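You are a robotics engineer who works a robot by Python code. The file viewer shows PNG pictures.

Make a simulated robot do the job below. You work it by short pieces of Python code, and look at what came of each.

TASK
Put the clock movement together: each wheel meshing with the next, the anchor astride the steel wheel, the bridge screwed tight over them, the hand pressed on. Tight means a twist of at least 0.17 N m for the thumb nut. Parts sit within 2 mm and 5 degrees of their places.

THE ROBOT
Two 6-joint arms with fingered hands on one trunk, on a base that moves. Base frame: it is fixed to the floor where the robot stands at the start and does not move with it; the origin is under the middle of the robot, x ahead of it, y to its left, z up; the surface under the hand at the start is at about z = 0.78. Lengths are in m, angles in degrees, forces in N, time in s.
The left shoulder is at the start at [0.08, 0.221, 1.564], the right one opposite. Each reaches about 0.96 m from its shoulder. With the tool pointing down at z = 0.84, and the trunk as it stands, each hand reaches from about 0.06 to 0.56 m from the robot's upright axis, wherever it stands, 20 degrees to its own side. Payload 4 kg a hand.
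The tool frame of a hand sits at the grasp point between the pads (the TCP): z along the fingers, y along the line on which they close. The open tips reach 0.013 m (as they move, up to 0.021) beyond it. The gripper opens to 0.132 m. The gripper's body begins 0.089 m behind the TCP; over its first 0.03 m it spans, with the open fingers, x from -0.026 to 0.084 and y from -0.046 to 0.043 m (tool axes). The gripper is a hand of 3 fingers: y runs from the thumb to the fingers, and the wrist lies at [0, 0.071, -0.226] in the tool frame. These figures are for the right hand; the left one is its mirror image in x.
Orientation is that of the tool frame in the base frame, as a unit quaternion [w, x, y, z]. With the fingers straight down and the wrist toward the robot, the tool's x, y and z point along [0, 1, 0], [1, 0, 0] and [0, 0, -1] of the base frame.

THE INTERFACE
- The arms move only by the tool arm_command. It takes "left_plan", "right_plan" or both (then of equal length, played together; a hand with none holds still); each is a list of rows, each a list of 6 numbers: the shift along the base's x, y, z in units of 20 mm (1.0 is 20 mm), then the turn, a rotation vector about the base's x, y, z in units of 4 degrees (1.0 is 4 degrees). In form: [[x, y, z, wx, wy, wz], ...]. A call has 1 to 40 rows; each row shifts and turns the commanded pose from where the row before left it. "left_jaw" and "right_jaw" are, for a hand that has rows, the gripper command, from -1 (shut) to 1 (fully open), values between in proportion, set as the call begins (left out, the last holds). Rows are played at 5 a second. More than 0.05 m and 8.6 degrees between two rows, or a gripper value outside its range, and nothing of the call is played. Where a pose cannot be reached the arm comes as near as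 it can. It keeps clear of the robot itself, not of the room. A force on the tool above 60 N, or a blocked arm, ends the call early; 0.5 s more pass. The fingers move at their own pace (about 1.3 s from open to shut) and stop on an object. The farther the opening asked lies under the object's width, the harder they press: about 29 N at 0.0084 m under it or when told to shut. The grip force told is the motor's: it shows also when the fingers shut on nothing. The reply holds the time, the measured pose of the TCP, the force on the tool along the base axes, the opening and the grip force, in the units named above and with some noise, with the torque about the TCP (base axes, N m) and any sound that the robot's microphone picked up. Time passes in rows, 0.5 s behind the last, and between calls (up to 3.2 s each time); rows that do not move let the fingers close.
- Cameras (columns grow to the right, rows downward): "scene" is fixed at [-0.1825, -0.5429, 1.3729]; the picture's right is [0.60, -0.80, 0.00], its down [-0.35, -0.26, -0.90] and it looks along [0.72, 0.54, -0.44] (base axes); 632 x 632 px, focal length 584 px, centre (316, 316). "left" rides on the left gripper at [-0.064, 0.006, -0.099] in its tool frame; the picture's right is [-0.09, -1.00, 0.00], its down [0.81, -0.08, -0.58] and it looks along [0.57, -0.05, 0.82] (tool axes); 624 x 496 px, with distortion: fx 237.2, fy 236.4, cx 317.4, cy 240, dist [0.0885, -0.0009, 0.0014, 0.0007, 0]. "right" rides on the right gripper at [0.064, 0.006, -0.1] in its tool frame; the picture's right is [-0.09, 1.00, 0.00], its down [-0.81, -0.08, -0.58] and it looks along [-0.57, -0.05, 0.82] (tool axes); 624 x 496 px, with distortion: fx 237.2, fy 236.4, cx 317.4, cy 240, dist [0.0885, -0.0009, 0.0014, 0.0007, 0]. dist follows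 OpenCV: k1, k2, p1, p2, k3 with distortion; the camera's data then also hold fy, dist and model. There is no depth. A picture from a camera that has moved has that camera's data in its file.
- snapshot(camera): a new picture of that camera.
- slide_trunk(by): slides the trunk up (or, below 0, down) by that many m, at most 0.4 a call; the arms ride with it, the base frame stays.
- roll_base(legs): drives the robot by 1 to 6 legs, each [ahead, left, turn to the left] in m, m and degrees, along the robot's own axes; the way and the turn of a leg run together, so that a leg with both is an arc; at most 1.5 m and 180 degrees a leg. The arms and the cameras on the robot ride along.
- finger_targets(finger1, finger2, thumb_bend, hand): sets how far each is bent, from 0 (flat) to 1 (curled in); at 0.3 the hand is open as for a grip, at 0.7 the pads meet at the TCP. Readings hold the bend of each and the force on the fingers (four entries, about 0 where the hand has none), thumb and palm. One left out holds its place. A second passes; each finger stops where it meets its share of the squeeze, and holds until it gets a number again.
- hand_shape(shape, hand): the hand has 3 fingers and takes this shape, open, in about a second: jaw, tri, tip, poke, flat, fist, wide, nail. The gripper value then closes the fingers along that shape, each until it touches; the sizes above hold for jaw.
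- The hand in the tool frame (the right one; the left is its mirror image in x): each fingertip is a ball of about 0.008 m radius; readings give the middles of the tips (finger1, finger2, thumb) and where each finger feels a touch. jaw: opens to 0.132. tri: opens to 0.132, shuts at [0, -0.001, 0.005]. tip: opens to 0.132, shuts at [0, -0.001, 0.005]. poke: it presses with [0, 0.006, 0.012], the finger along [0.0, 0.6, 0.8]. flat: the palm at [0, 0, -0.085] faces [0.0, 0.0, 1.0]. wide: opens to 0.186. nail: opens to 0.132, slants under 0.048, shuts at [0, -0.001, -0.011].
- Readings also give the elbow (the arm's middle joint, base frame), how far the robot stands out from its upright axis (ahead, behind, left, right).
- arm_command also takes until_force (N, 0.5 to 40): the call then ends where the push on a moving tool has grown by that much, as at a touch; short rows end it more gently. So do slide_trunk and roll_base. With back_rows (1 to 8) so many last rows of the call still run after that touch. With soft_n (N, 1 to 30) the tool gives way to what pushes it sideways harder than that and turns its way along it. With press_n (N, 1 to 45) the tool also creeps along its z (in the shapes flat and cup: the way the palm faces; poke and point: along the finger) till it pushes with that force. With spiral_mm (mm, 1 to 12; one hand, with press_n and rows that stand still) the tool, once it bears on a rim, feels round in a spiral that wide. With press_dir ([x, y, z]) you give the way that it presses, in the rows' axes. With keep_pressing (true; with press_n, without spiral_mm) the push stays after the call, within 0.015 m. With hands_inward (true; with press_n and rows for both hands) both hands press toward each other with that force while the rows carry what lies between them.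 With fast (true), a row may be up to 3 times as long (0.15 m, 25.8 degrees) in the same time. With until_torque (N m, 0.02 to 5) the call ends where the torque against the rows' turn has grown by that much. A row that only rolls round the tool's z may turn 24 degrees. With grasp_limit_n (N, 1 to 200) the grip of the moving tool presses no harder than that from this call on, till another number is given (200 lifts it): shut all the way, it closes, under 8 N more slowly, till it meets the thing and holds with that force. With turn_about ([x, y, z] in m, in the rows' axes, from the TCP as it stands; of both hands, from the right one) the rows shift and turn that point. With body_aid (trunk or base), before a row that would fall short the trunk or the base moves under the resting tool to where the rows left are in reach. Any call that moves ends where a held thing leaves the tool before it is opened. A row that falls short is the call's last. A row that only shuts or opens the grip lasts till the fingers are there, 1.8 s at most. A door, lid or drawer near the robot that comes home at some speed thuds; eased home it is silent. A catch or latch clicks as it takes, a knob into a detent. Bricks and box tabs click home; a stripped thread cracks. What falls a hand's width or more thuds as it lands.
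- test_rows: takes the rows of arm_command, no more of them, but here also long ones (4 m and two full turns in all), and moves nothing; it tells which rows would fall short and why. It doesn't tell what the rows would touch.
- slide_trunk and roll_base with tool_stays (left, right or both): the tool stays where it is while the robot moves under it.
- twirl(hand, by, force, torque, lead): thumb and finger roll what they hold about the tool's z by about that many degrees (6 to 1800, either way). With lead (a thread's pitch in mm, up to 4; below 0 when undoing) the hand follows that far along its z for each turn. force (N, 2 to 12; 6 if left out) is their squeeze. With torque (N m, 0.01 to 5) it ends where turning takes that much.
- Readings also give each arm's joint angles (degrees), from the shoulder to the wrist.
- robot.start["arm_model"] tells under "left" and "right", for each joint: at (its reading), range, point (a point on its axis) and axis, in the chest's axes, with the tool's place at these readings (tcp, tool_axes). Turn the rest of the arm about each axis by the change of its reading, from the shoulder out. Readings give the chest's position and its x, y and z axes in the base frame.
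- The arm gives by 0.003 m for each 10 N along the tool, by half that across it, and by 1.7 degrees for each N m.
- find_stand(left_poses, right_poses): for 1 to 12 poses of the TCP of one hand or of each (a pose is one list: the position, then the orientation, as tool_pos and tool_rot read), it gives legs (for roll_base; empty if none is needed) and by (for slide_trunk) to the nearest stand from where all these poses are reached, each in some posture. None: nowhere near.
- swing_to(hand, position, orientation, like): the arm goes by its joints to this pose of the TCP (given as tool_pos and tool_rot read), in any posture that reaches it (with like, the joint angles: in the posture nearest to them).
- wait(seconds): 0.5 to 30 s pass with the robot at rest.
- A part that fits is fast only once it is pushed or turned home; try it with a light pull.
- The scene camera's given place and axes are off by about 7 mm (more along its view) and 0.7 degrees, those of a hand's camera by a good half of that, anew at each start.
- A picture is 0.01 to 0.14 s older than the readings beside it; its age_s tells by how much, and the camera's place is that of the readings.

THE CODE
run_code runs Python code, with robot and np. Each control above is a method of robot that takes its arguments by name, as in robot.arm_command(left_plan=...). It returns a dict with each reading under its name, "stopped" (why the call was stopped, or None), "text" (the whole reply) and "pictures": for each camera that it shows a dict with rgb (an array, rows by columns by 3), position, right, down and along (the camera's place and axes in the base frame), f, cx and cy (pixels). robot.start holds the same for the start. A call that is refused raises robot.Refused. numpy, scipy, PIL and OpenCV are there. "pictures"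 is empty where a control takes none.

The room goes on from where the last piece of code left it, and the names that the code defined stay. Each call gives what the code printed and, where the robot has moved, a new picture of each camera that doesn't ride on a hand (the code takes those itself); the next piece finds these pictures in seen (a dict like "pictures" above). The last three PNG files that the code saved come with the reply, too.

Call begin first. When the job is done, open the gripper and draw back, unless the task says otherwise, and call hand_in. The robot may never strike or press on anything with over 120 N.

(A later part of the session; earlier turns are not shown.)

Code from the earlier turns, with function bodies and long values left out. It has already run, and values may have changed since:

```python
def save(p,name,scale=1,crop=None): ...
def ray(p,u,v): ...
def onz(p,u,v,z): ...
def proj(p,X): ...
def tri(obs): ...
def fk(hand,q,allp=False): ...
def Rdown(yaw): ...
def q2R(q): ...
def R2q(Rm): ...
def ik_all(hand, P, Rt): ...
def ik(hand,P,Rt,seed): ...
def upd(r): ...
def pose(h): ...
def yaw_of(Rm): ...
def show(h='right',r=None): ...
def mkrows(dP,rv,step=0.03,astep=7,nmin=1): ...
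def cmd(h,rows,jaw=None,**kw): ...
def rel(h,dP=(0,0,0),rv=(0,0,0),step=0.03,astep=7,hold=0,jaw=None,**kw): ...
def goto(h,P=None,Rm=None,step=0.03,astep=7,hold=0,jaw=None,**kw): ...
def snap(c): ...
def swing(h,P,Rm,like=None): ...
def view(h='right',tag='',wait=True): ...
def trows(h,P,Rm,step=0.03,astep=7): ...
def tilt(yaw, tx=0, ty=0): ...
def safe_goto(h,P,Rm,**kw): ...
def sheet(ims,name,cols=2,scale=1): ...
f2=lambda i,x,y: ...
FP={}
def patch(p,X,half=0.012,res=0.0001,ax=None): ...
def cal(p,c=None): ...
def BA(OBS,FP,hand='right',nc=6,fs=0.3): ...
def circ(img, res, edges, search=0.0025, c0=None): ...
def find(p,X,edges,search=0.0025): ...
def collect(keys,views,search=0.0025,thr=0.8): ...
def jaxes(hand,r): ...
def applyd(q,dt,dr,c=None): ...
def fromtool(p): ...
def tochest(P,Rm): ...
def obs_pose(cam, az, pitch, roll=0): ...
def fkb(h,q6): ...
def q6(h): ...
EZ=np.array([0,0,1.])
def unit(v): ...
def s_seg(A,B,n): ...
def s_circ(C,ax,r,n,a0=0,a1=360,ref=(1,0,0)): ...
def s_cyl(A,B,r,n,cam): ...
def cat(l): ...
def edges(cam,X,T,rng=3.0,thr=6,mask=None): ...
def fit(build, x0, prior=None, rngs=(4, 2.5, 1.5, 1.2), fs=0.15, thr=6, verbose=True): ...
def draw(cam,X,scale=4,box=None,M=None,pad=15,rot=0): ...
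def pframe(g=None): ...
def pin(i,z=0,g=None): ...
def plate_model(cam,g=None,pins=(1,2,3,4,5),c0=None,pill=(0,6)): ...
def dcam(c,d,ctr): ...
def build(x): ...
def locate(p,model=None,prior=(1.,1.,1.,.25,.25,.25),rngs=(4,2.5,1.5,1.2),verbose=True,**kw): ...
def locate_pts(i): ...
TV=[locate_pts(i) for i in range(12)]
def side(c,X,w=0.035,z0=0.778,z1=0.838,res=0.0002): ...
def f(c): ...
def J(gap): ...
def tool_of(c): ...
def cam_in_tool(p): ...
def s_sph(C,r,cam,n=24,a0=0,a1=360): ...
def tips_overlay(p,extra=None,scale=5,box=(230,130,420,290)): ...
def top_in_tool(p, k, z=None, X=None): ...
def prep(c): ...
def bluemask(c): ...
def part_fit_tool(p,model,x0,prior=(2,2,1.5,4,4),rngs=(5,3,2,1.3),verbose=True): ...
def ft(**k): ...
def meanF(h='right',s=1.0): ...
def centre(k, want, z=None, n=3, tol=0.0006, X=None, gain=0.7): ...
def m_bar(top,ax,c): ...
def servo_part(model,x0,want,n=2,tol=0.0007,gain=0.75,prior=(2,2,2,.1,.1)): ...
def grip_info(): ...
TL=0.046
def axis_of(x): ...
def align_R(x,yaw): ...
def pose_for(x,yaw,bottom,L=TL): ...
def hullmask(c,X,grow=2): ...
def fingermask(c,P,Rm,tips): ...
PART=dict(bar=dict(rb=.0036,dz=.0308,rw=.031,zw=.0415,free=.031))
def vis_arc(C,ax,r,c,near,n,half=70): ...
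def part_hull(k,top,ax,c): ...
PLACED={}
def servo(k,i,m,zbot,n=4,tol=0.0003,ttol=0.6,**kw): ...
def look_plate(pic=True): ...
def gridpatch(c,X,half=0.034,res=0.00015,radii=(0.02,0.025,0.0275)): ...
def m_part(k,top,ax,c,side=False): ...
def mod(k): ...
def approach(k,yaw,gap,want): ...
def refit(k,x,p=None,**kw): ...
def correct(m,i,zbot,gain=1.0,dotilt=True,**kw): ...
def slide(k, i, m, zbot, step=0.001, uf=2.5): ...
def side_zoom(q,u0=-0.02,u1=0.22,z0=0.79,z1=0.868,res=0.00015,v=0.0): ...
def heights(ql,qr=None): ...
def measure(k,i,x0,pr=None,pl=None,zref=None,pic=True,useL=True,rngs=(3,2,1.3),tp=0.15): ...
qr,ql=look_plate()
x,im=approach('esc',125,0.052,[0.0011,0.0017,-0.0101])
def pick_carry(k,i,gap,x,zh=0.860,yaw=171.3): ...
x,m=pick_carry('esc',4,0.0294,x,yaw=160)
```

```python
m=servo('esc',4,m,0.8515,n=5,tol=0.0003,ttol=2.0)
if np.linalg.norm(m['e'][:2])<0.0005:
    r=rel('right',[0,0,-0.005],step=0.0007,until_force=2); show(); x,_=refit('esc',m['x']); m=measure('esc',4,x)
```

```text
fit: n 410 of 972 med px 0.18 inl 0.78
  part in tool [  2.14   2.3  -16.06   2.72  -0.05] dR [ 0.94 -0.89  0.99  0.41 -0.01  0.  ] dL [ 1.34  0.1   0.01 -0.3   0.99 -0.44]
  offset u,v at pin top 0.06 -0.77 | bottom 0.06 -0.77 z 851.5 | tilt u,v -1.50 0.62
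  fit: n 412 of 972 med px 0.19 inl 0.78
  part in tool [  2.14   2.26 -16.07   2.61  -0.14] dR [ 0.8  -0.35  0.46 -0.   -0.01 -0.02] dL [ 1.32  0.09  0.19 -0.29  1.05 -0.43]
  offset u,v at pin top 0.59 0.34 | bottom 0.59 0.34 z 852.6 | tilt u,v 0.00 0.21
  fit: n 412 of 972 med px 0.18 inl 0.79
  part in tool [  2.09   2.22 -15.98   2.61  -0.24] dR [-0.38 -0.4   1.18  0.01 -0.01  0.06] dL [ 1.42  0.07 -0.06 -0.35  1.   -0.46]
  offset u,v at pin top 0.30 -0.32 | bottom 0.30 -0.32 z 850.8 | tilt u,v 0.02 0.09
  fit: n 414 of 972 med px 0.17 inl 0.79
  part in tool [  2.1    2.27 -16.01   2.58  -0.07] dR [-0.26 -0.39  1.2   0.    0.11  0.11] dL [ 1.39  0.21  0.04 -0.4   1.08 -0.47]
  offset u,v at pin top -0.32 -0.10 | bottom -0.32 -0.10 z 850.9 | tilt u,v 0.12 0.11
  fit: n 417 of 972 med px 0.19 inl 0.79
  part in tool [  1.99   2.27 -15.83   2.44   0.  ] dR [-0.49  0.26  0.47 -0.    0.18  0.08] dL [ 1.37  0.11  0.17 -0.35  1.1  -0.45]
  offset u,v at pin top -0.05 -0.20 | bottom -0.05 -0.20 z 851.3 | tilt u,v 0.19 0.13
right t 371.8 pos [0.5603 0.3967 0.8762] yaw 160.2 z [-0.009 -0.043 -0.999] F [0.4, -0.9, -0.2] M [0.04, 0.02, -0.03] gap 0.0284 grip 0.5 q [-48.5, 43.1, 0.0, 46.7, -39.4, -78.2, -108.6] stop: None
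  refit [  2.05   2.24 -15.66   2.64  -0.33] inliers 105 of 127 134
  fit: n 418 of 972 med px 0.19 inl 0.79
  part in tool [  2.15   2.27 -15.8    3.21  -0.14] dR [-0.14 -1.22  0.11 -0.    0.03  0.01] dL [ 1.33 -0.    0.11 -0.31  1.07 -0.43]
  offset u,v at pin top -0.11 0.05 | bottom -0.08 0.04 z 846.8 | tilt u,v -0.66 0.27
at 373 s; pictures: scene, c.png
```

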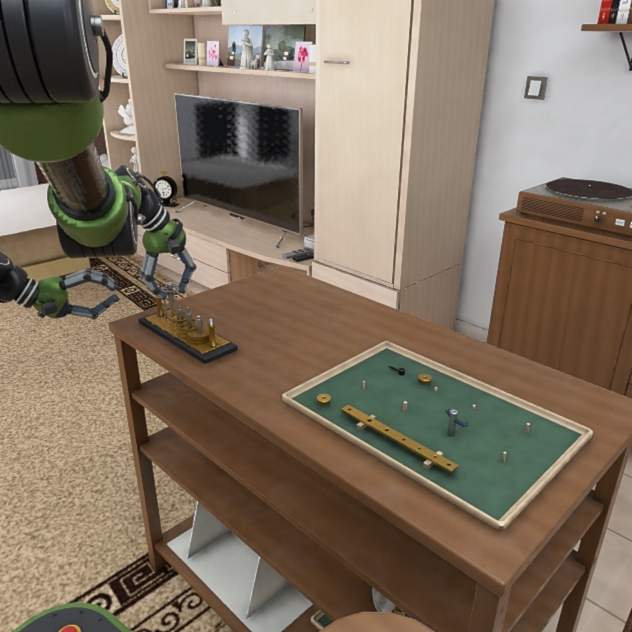

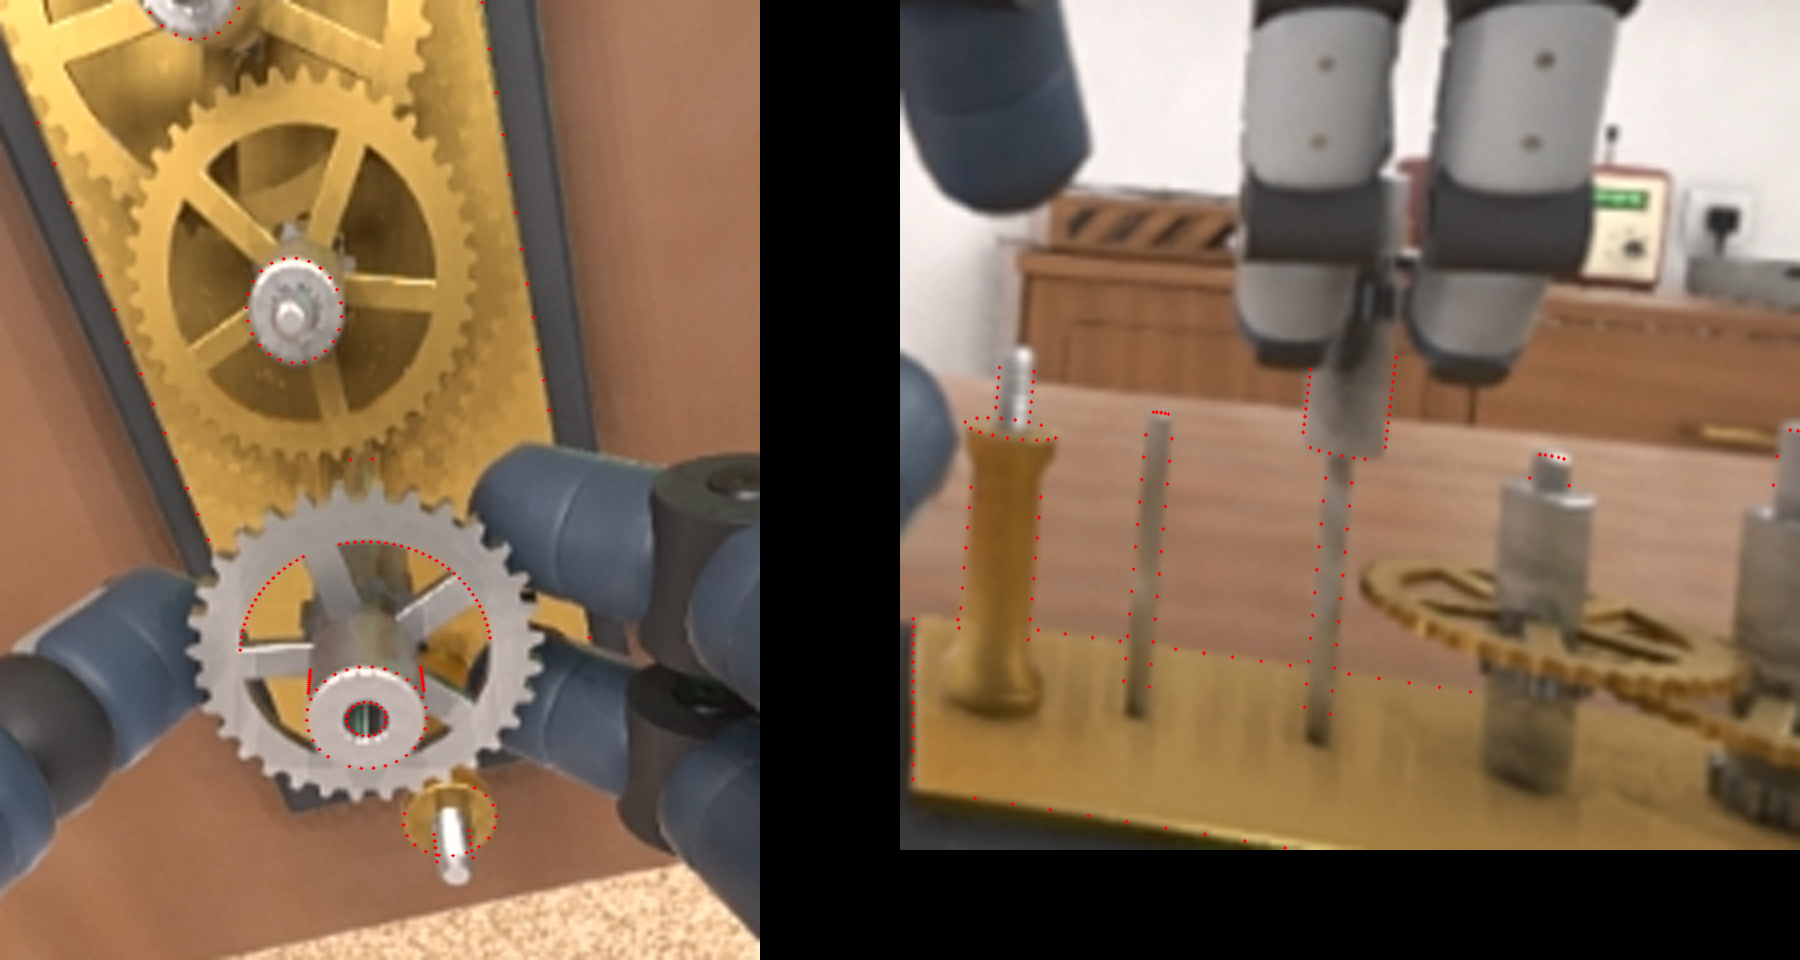

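```python
for z,stp,uf in ((0.838,0.001,2),(0.827,0.001,2),(0.815,0.0007,2)):
    m,st=slide('esc',4,m,z,step=stp,uf=uf)
    if st or m['x'][2]<-17.5: break
grip_info()
```

```text
stop: None F [-0.09  0.05 -0.43] P [0.5621 0.3963 0.8677]
  refit [  2.05   2.21 -15.82   2.48  -0.5 ] inliers 105 of 127 134
  fit: n 412 of 972 med px 0.17 inl 0.79
  part in tool [  1.99   2.23 -15.67   2.7   -0.34] dR [ 0.02 -1.84  0.83 -0.28  0.13  0.05] dL [ 1.24  0.11  0.21 -0.37  1.14 -0.44]
  offset u,v at pin top -0.31 -0.17 | bottom -0.31 -0.15 z 837.8 | tilt u,v -0.01 -0.12
 stop: None F [ 0.08  0.21 -0.28] P [0.5614 0.3967 0.8559]
  refit [  2.02   2.23 -15.76   2.45   0.04] inliers 103 of 127 134
  fit: n 408 of 972 med px 0.17 inl 0.77
  part in tool [  1.94   2.28 -15.66   2.46   0.31] dR [-0.2  -0.36  1.36  0.12  0.05 -0.03] dL [ 1.4   0.18  0.12 -0.4   1.17 -0.46]
  offset u,v at pin top -0.27 0.24 | bottom -0.30 0.03 z 826.9 | tilt u,v 0.07 0.53
 stop: None F [ 0.24 -0.33  0.  ] P [0.5623 0.3956 0.8439]
  refit [  2.27   2.2  -15.71   2.16  -0.44] inliers 101 of 125 134
  fit: n 402 of 972 med px 0.16 inl 0.78
  part in tool [  2.3    2.22 -15.75   2.14  -0.46] dR [ 0.33 -1.35  0.47  0.02 -0.03 -0.22] dL [ 1.44  0.19  0.07 -0.41  1.16 -0.46]
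  offset u,v at pin top 0.08 0.37 | bottom -0.09 0.45 z 813.7 | tilt u,v 0.26 -0.13
  gap 0.0284 grip 0.5 forces [0.1, 0.1, 0.0, 0.0, 0.3, 0.1] touch None tips [[0.0127, 0.0232, 0.0053], [-0.012, 0.0223, 0.0048], [-0.0001, -0.0231, 0.0045]] F [0.17, 0.37, -0.27] None
at 388 s; pictures: scene, c.png
```

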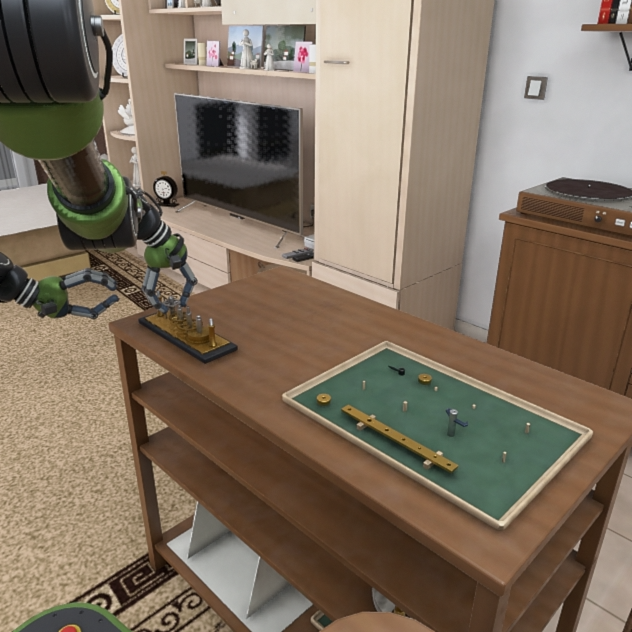

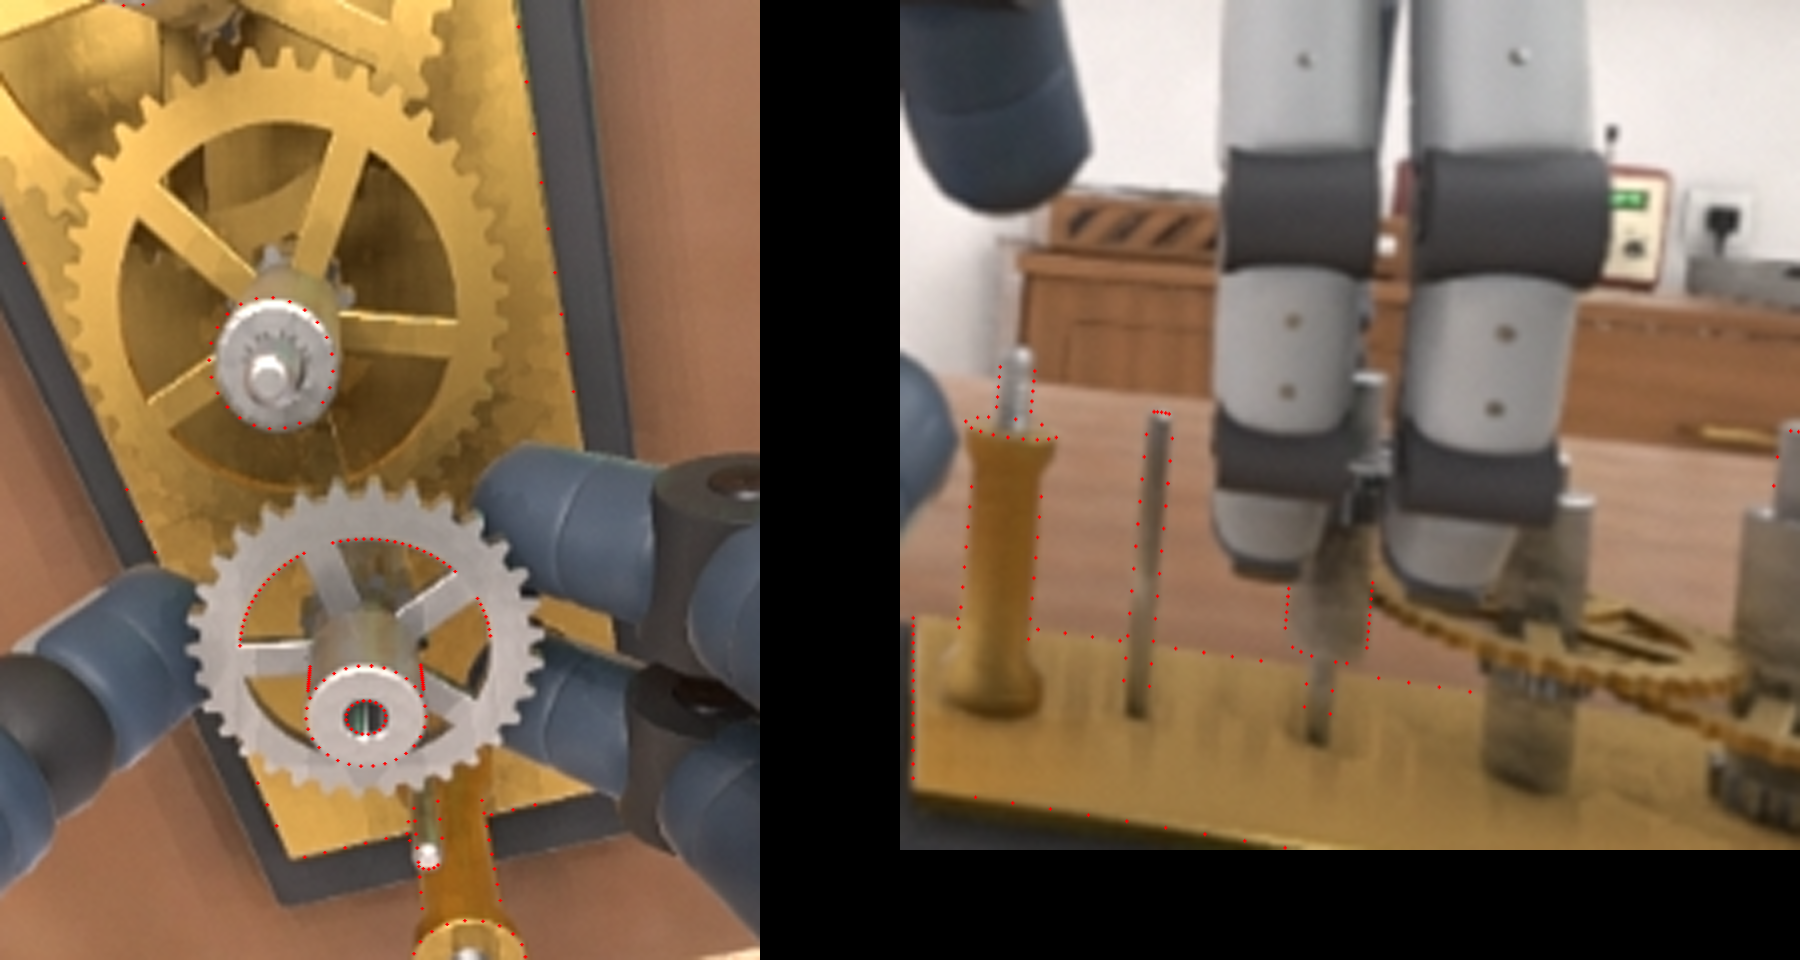

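```python
P,Rm=tool_of(m['qr']); piv=(pin(4,P[2])-P).tolist()
r=rel('right',rv=[0,0,-7],astep=1.5,turn_about=piv); x,_=refit('esc',m['x']); m=measure('esc',4,x,pic=False)
for z,stp,uf in ((0.804,0.0007,1.8),(0.7972,0.0005,1.8)):
    m,st=slide('esc',4,m,z,step=stp,uf=uf)
    if st or m['x'][2]<-17.5: break
grip_info()
```

```text
refit [  2.25   2.88 -18.19   3.22  -0.28] inliers 103 of 125 134
  fit: n 373 of 972 med px 0.18 inl 0.78
  part in tool [  2.26   2.85 -18.23   3.37  -0.5 ] dR [ 0.62 -1.3  -0.5   0.11 -0.16  0.01] dL [ 1.35  0.26  0.02 -0.44  1.13 -0.46]
  offset u,v at pin top -0.74 0.38 | bottom 0.01 0.35 z 816.7 | tilt u,v -1.33 0.04
 stop: None F [-0.15  0.15 -0.19] P [0.5617 0.3959 0.8311]
  refit [  1.57   1.92 -14.79   2.64  -0.87] inliers 110 of 127 134
  fit: n 378 of 972 med px 0.16 inl 0.79
  part in tool [  1.59   1.94 -14.82   2.55  -0.72] dR [ 0.84 -1.43  0.6   0.07 -0.26 -0.2 ] dL [ 1.24  0.17 -0.29 -0.43  0.92 -0.45]
  offset u,v at pin top -0.50 0.12 | bottom 0.03 0.42 z 799.9 | tilt u,v -0.67 -0.37
 stop: None F [-0.15  0.23 -0.21] P [0.5618 0.3962 0.8286]
  refit [  1.37   2.04 -15.05   2.35  -0.72] inliers 96 of 121 134
  fit: n 375 of 972 med px 0.17 inl 0.79
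  part in tool [  1.38   2.03 -15.06   2.37  -0.81] dR [-0.38 -1.14  0.09  0.27  0.06  0.14] dL [ 1.17  0.16 -0.25 -0.42  0.91 -0.43]
  offset u,v at pin top -0.91 -0.02 | bottom -0.45 0.62 z 797.9 | tilt u,v -0.57 -0.80
  gap 0.0287 grip 0.5 forces [0.1, 0.1, 0.0, 0.0, 0.0, 0.0] touch None tips [[0.0123, 0.0235, 0.0049], [-0.0125, 0.0218, 0.0054], [0.0005, -0.0238, 0.0035]] F [-0.11, -0.31, -0.12] None
at 400 s; pictures: scene, c.png
```

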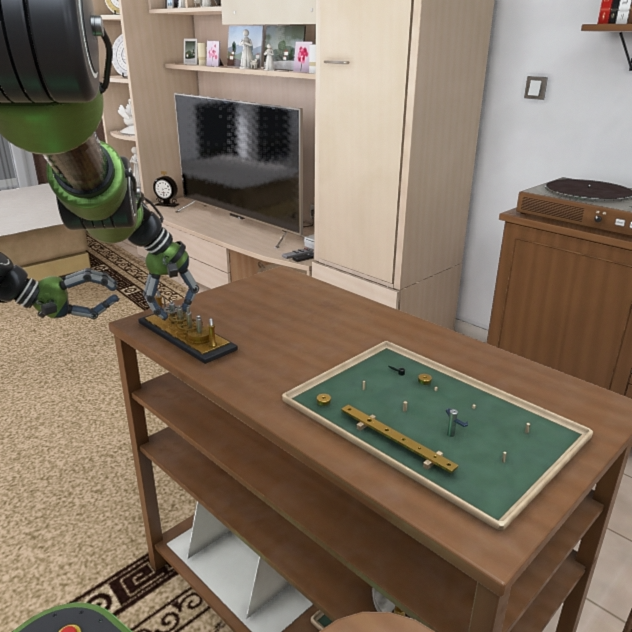

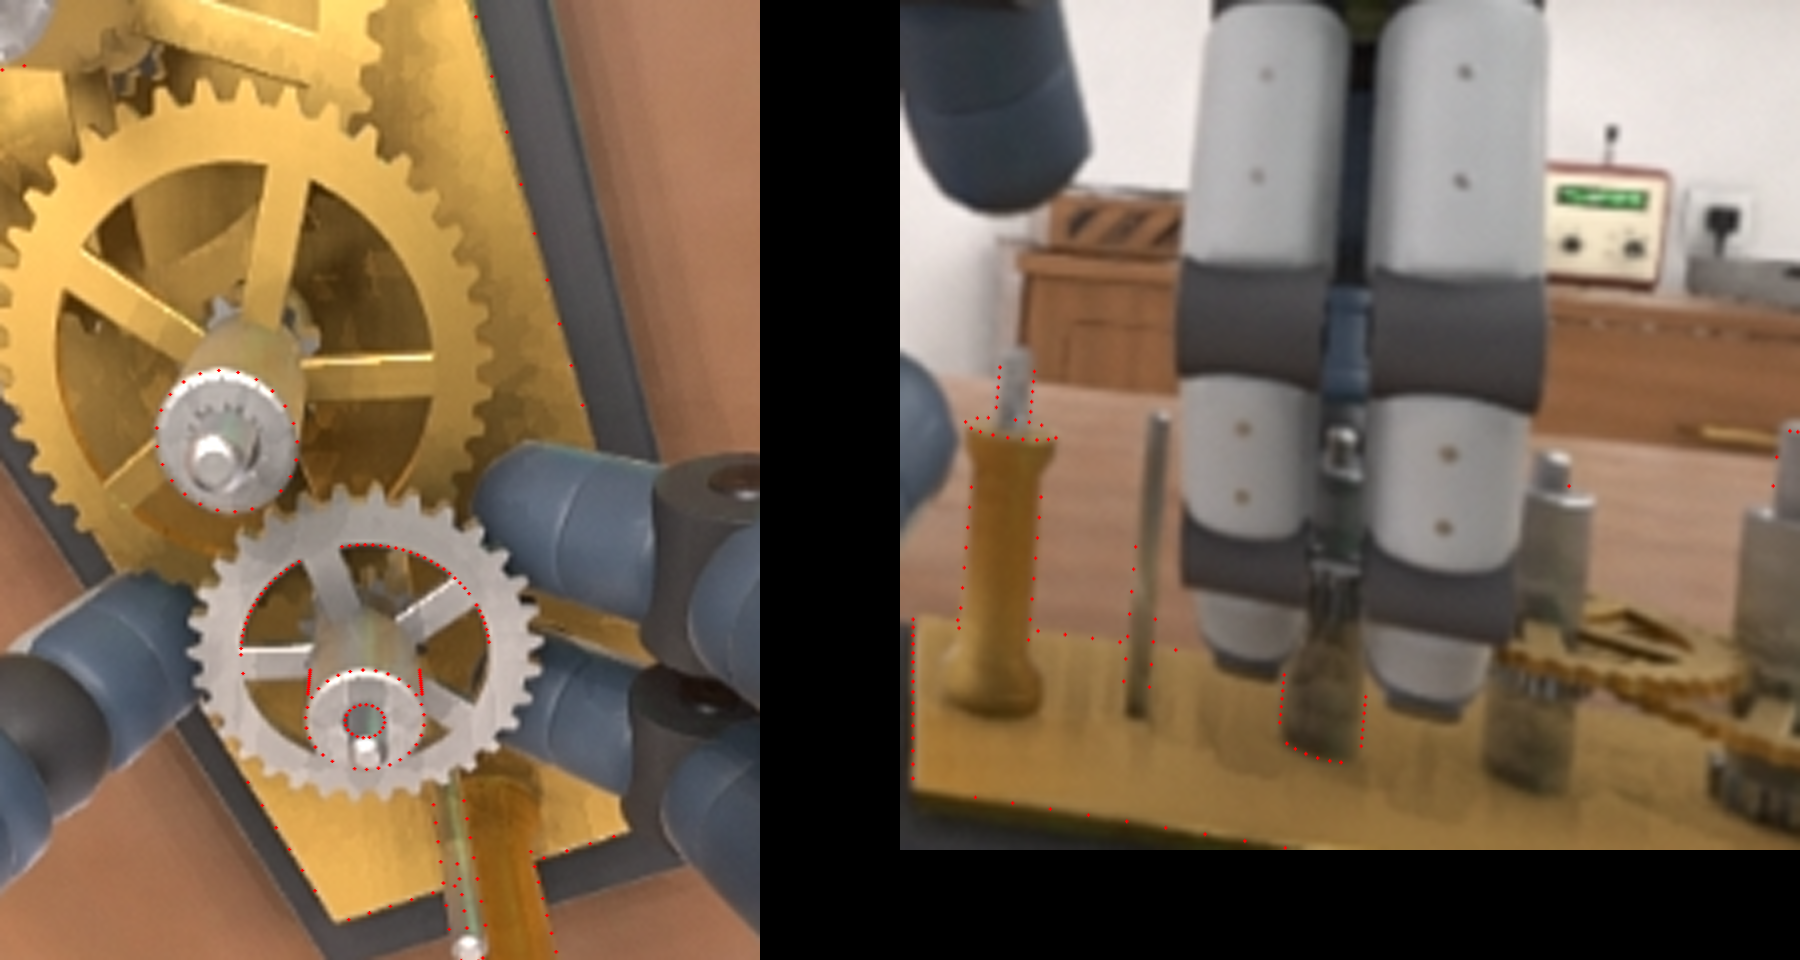

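```python
rel('right',jaw=J(0.040),hold=1); rel('right',jaw=J(0.058),hold=2); grip_info()
r=rel('right',[0,0,0.02],step=0.003,until_force=2); print(r['stopped'])
rel('right',[0,0,0.04],step=0.012); PLACED['esc']=4
goto('right',pin(4,0.89),Rdown(171.3))
qr,ql=look_plate(); heights(ql,qr); save(side_zoom(ql),'d.png'); save(qr,'c.png',4,(220,60,440,330))
```

```text
gap 0.0566 grip 0.1 forces [0.1, 0.1, 0.0, 0.1, 0.0, 0.0] touch None tips [[0.0125, 0.0356, 0.0049], [-0.0121, 0.037, 0.005], [-0.0004, -0.0367, 0.0052]] F [-0.01, 0.15, -0.11] None
None
  fit: n 135 of 349 med px 0.14 inl 0.90
right [ 0.3   0.17  0.69 -0.2  -0.13  0.05] apparent plate shift [-0.83  0.3 ]
  fit: n 145 of 349 med px 0.22 inl 0.74
left [ 3.23  0.52  0.6  -0.18  1.4  -0.47] apparent plate shift [0.76 0.38]
bar tube top 843.00 +- 3.33
w2 tube top 842.60 +- 0.12
w3 tube top 842.69 +- 0.17
esc tube top 843.88 +- 0.12
at 408 s; pictures: scene, d.png, c.png
```

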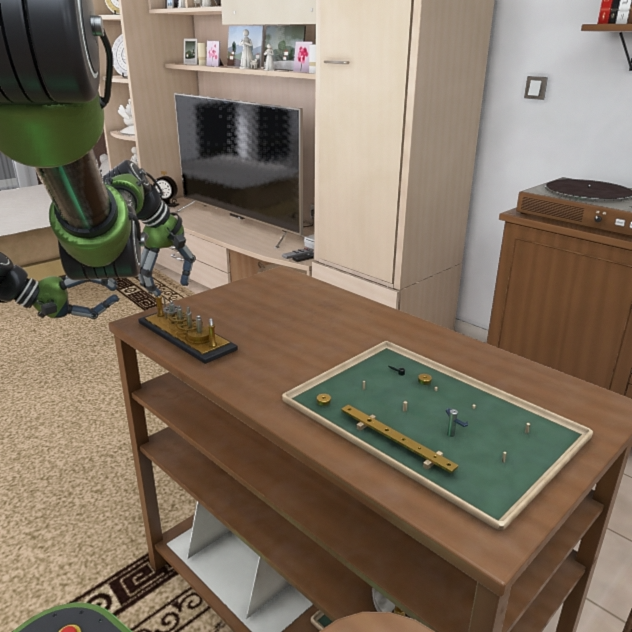

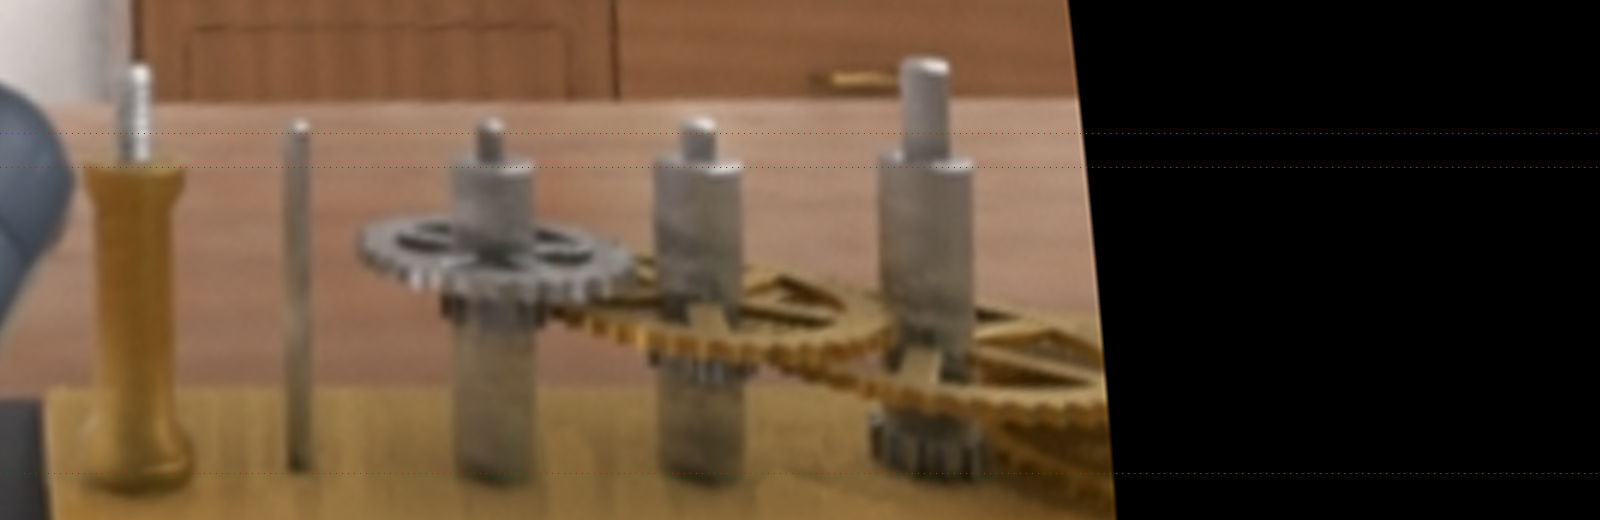

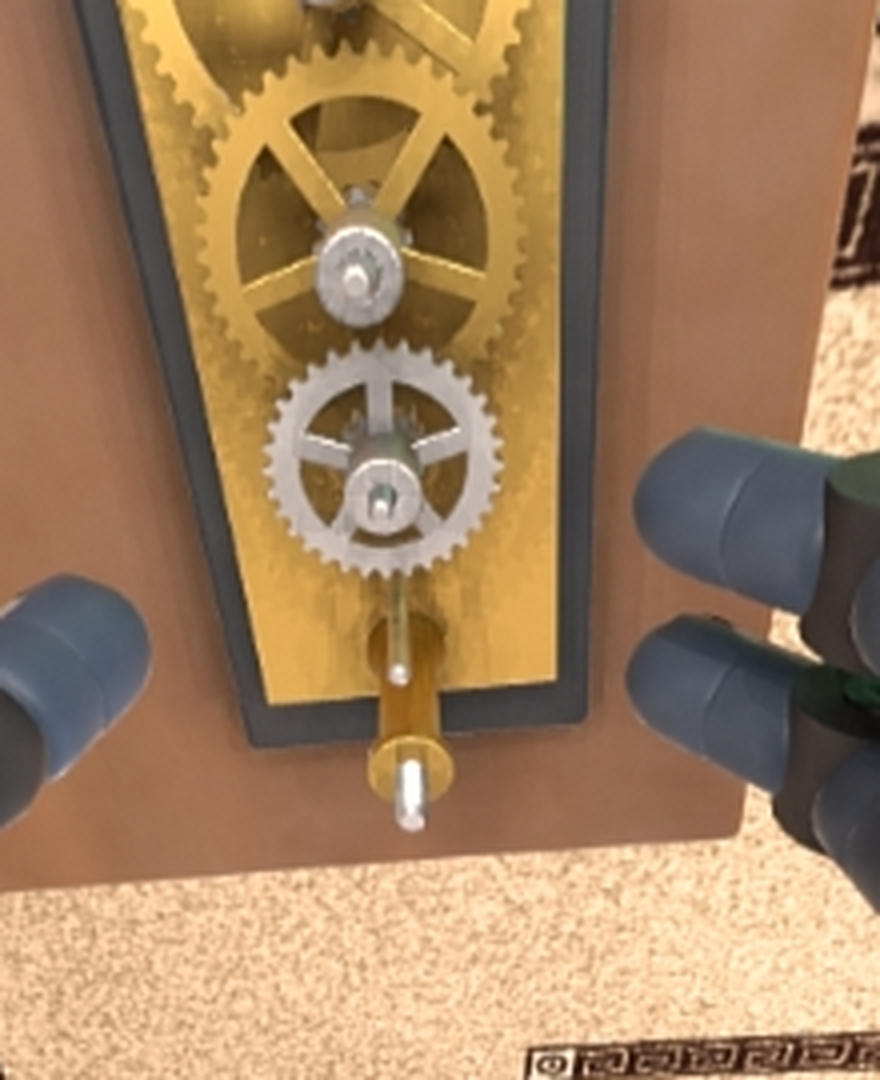

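```python
rel('right',[0,0,0.03],jaw=J(0.026))
safe_goto('right',[0.59,0.10,0.92],Rdown(150),step=0.035)
safe_goto('right',FP['anc']+[0,0,0.05],Rdown(135),step=0.035)
goto('right',FP['anc']+[0,0,0.025],Rdown(135),step=0.01); pa=view(); show()
AG=np.array([-2.05,8.6,3.5,24.4,11.5,24.8,15.5,17.4,9.4,19.8,4.2,6.3,12.5])
def anc_edges(top,ax,fw,g=None,n=(10,4,4,3,8)):
    g=AG if g is None else g; X=unit(fw-ax*(fw@ax)); Y=np.cross(ax,X); o=top-ax*g[12]*1e-3; l=[]
    for s in (1,-1):
        Q=[o+X*g[2*j]*1e-3+s*Y*g[2*j+1]*1e-3 for j in range(6)]
        for j in range(5): l.append(s_seg(Q[j]*.9+Q[j+1]*.1,Q[j]*.1+Q[j+1]*.9,n[j]))
    return cat(l)
dirv=lambda a:np.array([np.cos(np.radians(a)),np.sin(np.radians(a)),0])
def b(x): return [(dict(TV[i],mask=None),*anc_edges(FP['anc'],EZ,dirv(x[13]),x[:13])) for i in (4,5,6,8,3)]
x,sd,M=fit(b,np.r_[AG,-29.3],prior=[.4]*12+[1,2],rngs=(2,1.5,1.0)); print(x); AG=x[:13]; AY=x[13]
ca=cal(pa)
sheet([draw(c,X,6) for c,X,T in b(x)]+[draw(ca,anc_edges(FP['anc'],EZ,dirv(AY))[0],4)],'c.png',3)
for yaw in (65,75,135,145): print(yaw,[np.round(s) for s in ik_all('right',*tochest(FP['anc'],Rdown(yaw)))[:1]])
print([np.round(s) for s in ik_all('right',*tochest(pin(5,0.845),Rdown(193)))[:1]],[np.round(s) for s in ik_all('right',*tochest(pin(5,0.92),Rdown(193)))[:1]])
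```

```text
right t 416.6 pos [ 0.5714 -0.2649  0.8555] yaw 135.0 z [-0.003  0.003 -1.   ] F [0.3, 0.2, 0.9] M [-0.03, -0.02, -0.03] gap 0.0255 grip 0.0 q [21.6, 14.9, 0.0, 90.5, -16.5, -68.3, -155.9] stop: None
  fit: n 288 of 290 med px 0.09 inl 0.94
[ -1.7222   8.5353   3.0905  23.8867  10.8902  24.332   16.058   16.1675   8.6147  20.0174   4.6304   6.241   12.0119 -28.6611]
65 [array([ 17.,  27.,  68., -41., -99., -87.])]
75 [array([ 17.,  25.,  71., -41., -93., -95.])]
135 [array([  21.,   15.,   86.,  -17.,  -64., -154.])]
145 [array([  23.,   15.,   86.,  -10.,  -62., -167.])]
[array([-47.,  41.,  44., 153.,  55.,  43.])] [array([-47.,  40.,  59., 156.,  67.,  37.])]
at 417 s; pictures: scene, c.png
```

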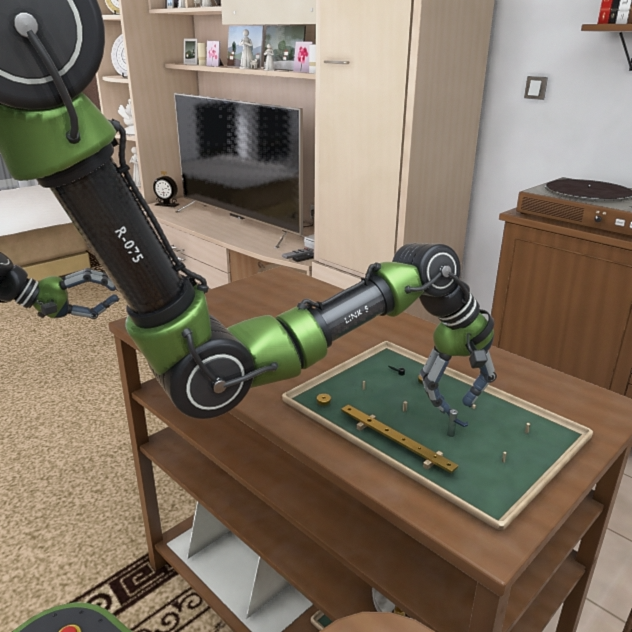

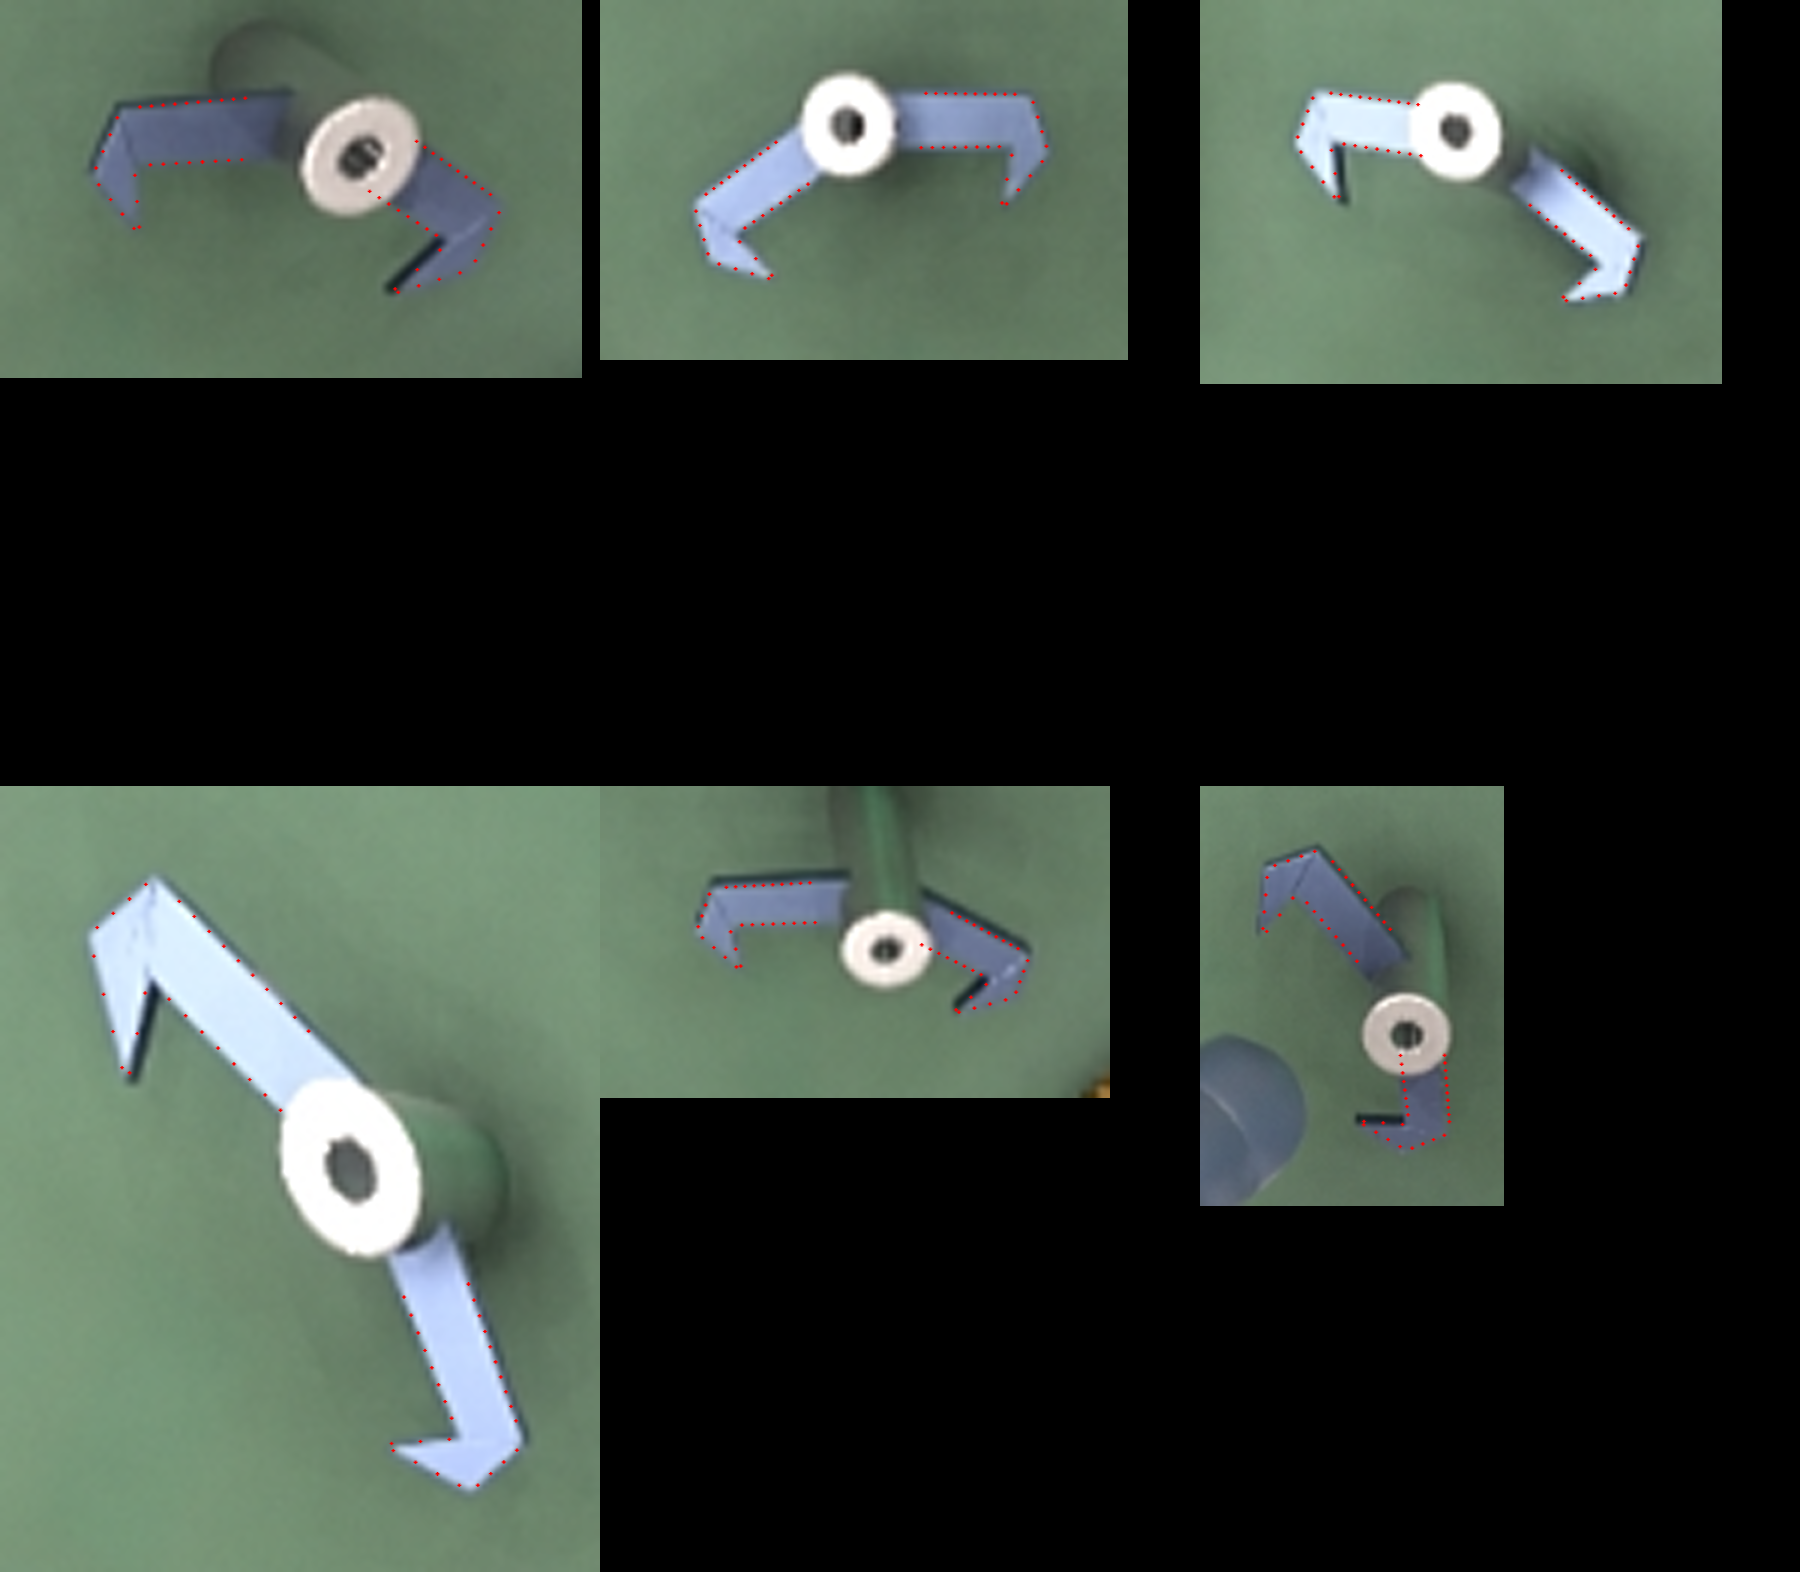

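```python
PART['anc']=dict(rb=.002,zw=.012,free=.012,slow=(.018,.045))
def anc_model(x,c):
    top=np.array(x[:3])*1e-3; ax=axis_of(x); fw=np.array([np.sin(np.radians(x[5])),np.cos(np.radians(x[5])),0])
    return cat([s_circ(top,ax,0.006,30),s_circ(top,ax,0.002,16),anc_edges(top,ax,fw),s_cyl(top-ax*0.002,top-ax*0.044,0.006,24,c),vis_arc(top-ax*TL,ax,0.006,c,True,8,60)])
def tipmask(c,tips,rad=0.0085):
    m=np.zeros(c['rgb'].shape[:2],bool)
    for j,t in enumerate(tips):
        t=np.array(t); s=-1 if j==2 else 1
        if j==1 and False: continue
        t=t+([0.001,0.0005,0.001] if j==2 else 0)
        m|=hullmask(c,np.r_[s_sph(t,rad,c)[0],s_sph(t+[0,s*0.02,-0.016],0.01,c)[0]],1)
    return m
def anc_fit(x,p=None,prior=(2,2,2,4,4,8),starts=((0,)*6,)):
    p=p or view(); c=prep(cam_in_tool(p)); tips=p['r']['right_fingertips']; mk=tipmask(c,tips); best=None
    for d in starts:
        x0=np.array(x,float)+d
        top=x0[:3]*1e-3; tm=hullmask(c,np.r_[s_circ(top,axis_of(x0),0.0063,20)[0],s_circ(top-axis_of(x0)*0.009,axis_of(x0),0.0063,20)[0]],1)
        def b(y):
            X,T=anc_model(y,c)
            return [(dict(c,mask=tipmask(c,tips[:1])&~tm if False else None),X[:46],T[:46]),(dict(c,mask=mk|tm),X[46:],T[46:])]
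        y,sd,M=fit(b,x0,prior,(4,2.5,1.5,1.2),verbose=False); B=b(y)
        s=sum(((np.abs(((proj(c,B[j][1])-M[j][0])*M[j][1]).sum(1))<0.35)&M[j][2]).sum() for j in (0,1))
        if best is None or s>best[0]: best=(s,y,sd,np.r_[B[0][1],B[1][1][M[1][2]]])
    s,y,sd,X=best; P,Rm=pose('right')
    print('  anchor',y.round(2),'sd',sd.round(2),'inl',s,'faces %.1f'%((yaw_of(Rm)+y[5]+180)%360-180))
    return y,draw(c,X,6,(255,130,395,290))
P,Rm=tool_of(cal(pa)); xa=np.r_[Rm.T@(FP['anc']-P)*1e3,0,0,AY-135+360]; xa,im=anc_fit(xa,pa,prior=(2,2,2,.1,.1,3))
def anc_servo(xa,want,n=3,tol=0.5):
    for it in range(n):
        e=xa[:3]-np.array(want)
        if np.abs(e).max()<tol: break
        g=1 if np.linalg.norm(e)>3 else 0.7
        P,Rm=pose('right'); rel('right',Rm@e*g*1e-3,step=0.005,until_force=2.5); xa=xa.copy(); xa[:3]-=g*e
        xa,im=anc_fit(xa,prior=(2,2,2,.5,.5,3))
    return xa
xa=anc_servo(xa,[1.3,4.2,6],n=1); xa=anc_servo(xa,[1.3,4.2,1.6]); xa,im=anc_fit(xa); save(im,'c.png'); show()
```

```text
anchor [ -0.13  -1.56  24.59   0.44   0.44 196.02] sd [0.14 0.05 0.28 0.16 0.14 0.17] inl 110 faces -28.9
  anchor [  1.01   3.72   6.27   0.38   0.19 196.07] sd [0.14 0.04 0.25 0.13 0.15 0.15] inl 107 faces -28.9
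  anchor [  1.8    4.73   2.01   0.36   0.23 195.93] sd [0.15 0.04 0.25 0.12 0.11 0.18] inl 106 faces -29.0
  anchor [  1.92   4.33   1.4    0.45   0.26 196.27] sd [0.18 0.04 0.32 0.18 0.14 0.14] inl 109 faces -28.7
  anchor [  0.71   3.75   1.43   0.33   0.22 196.17] sd [0.17 0.04 0.29 0.15 0.13 0.14] inl 102 faces -28.8
  anchor [  0.91   3.79   1.23   0.54   0.24 196.22] sd [0.12 0.04 0.2  0.14 0.12 0.13] inl 103 faces -28.8
right t 423.0 pos [ 0.5753 -0.2673  0.8322] yaw 135.0 z [-0.003  0.003 -1.   ] F [-0.4, 0.2, -0.5] M [-0.03, -0.02, 0.01] gap 0.0255 grip 0.1 q [21.8, 15.3, 0.0, 86.1, -16.9, -64.3, -154.8] stop: None
at 423 s; pictures: scene, c.png
```

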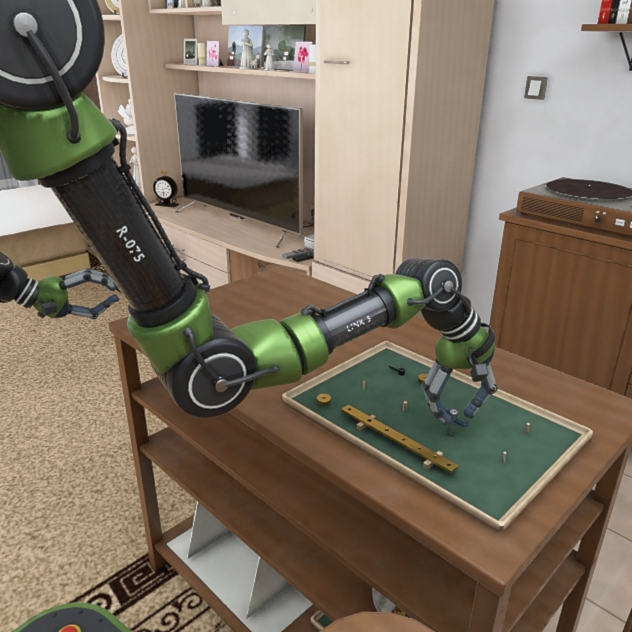

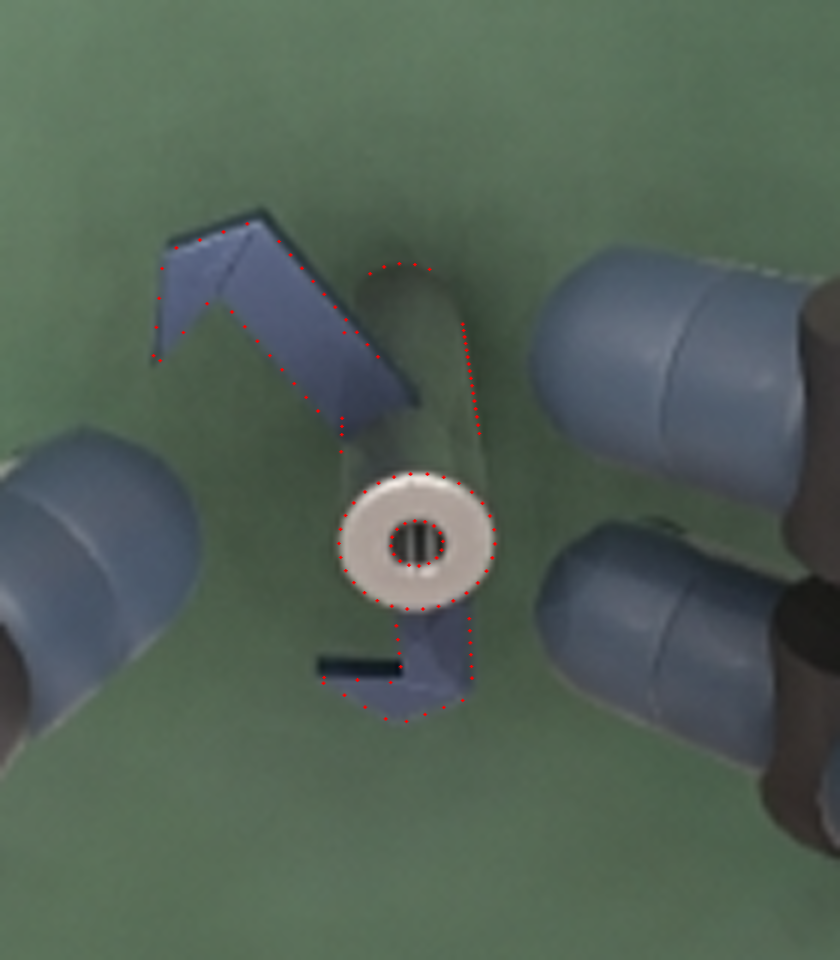

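```python
for g in (0.009,0.004):
    rel('right',jaw=J(g),hold=3,grasp_limit_n=10); grip_info()
xa,im=anc_fit(xa); save(im,'c.png')
```

```text
gap 0.0075 grip 0.0 forces [0.1, 0.0, 0.0, 0.0, 0.0, 0.1] touch None tips [[0.0131, 0.0124, 0.0062], [-0.0122, 0.0132, 0.0054], [0.0001, -0.013, 0.0034]] F [-0.14, -0.14, 0.15] None
  gap 0.0036 grip 1.7 forces [2.1, 2.6, 0.0, 0.0, 1.6, 0.1] touch [[0.0073, 0.0055, 0.0069], [-0.0063, 0.0056, 0.0051], [-0.0011, -0.0014, 0.0027]] tips [[0.0118, 0.0073, 0.0038], [-0.0122, 0.0093, 0.0042], [-0.0002, -0.009, 0.0027]] F [-0.16, 0.12, 0.29] None
  anchor [  0.88   4.09   2.05   0.16   0.94 186.83] sd [0.2  0.07 0.35 0.2  0.43 0.22] inl 64 faces -38.1
at 427 s; pictures: scene, c.png
```

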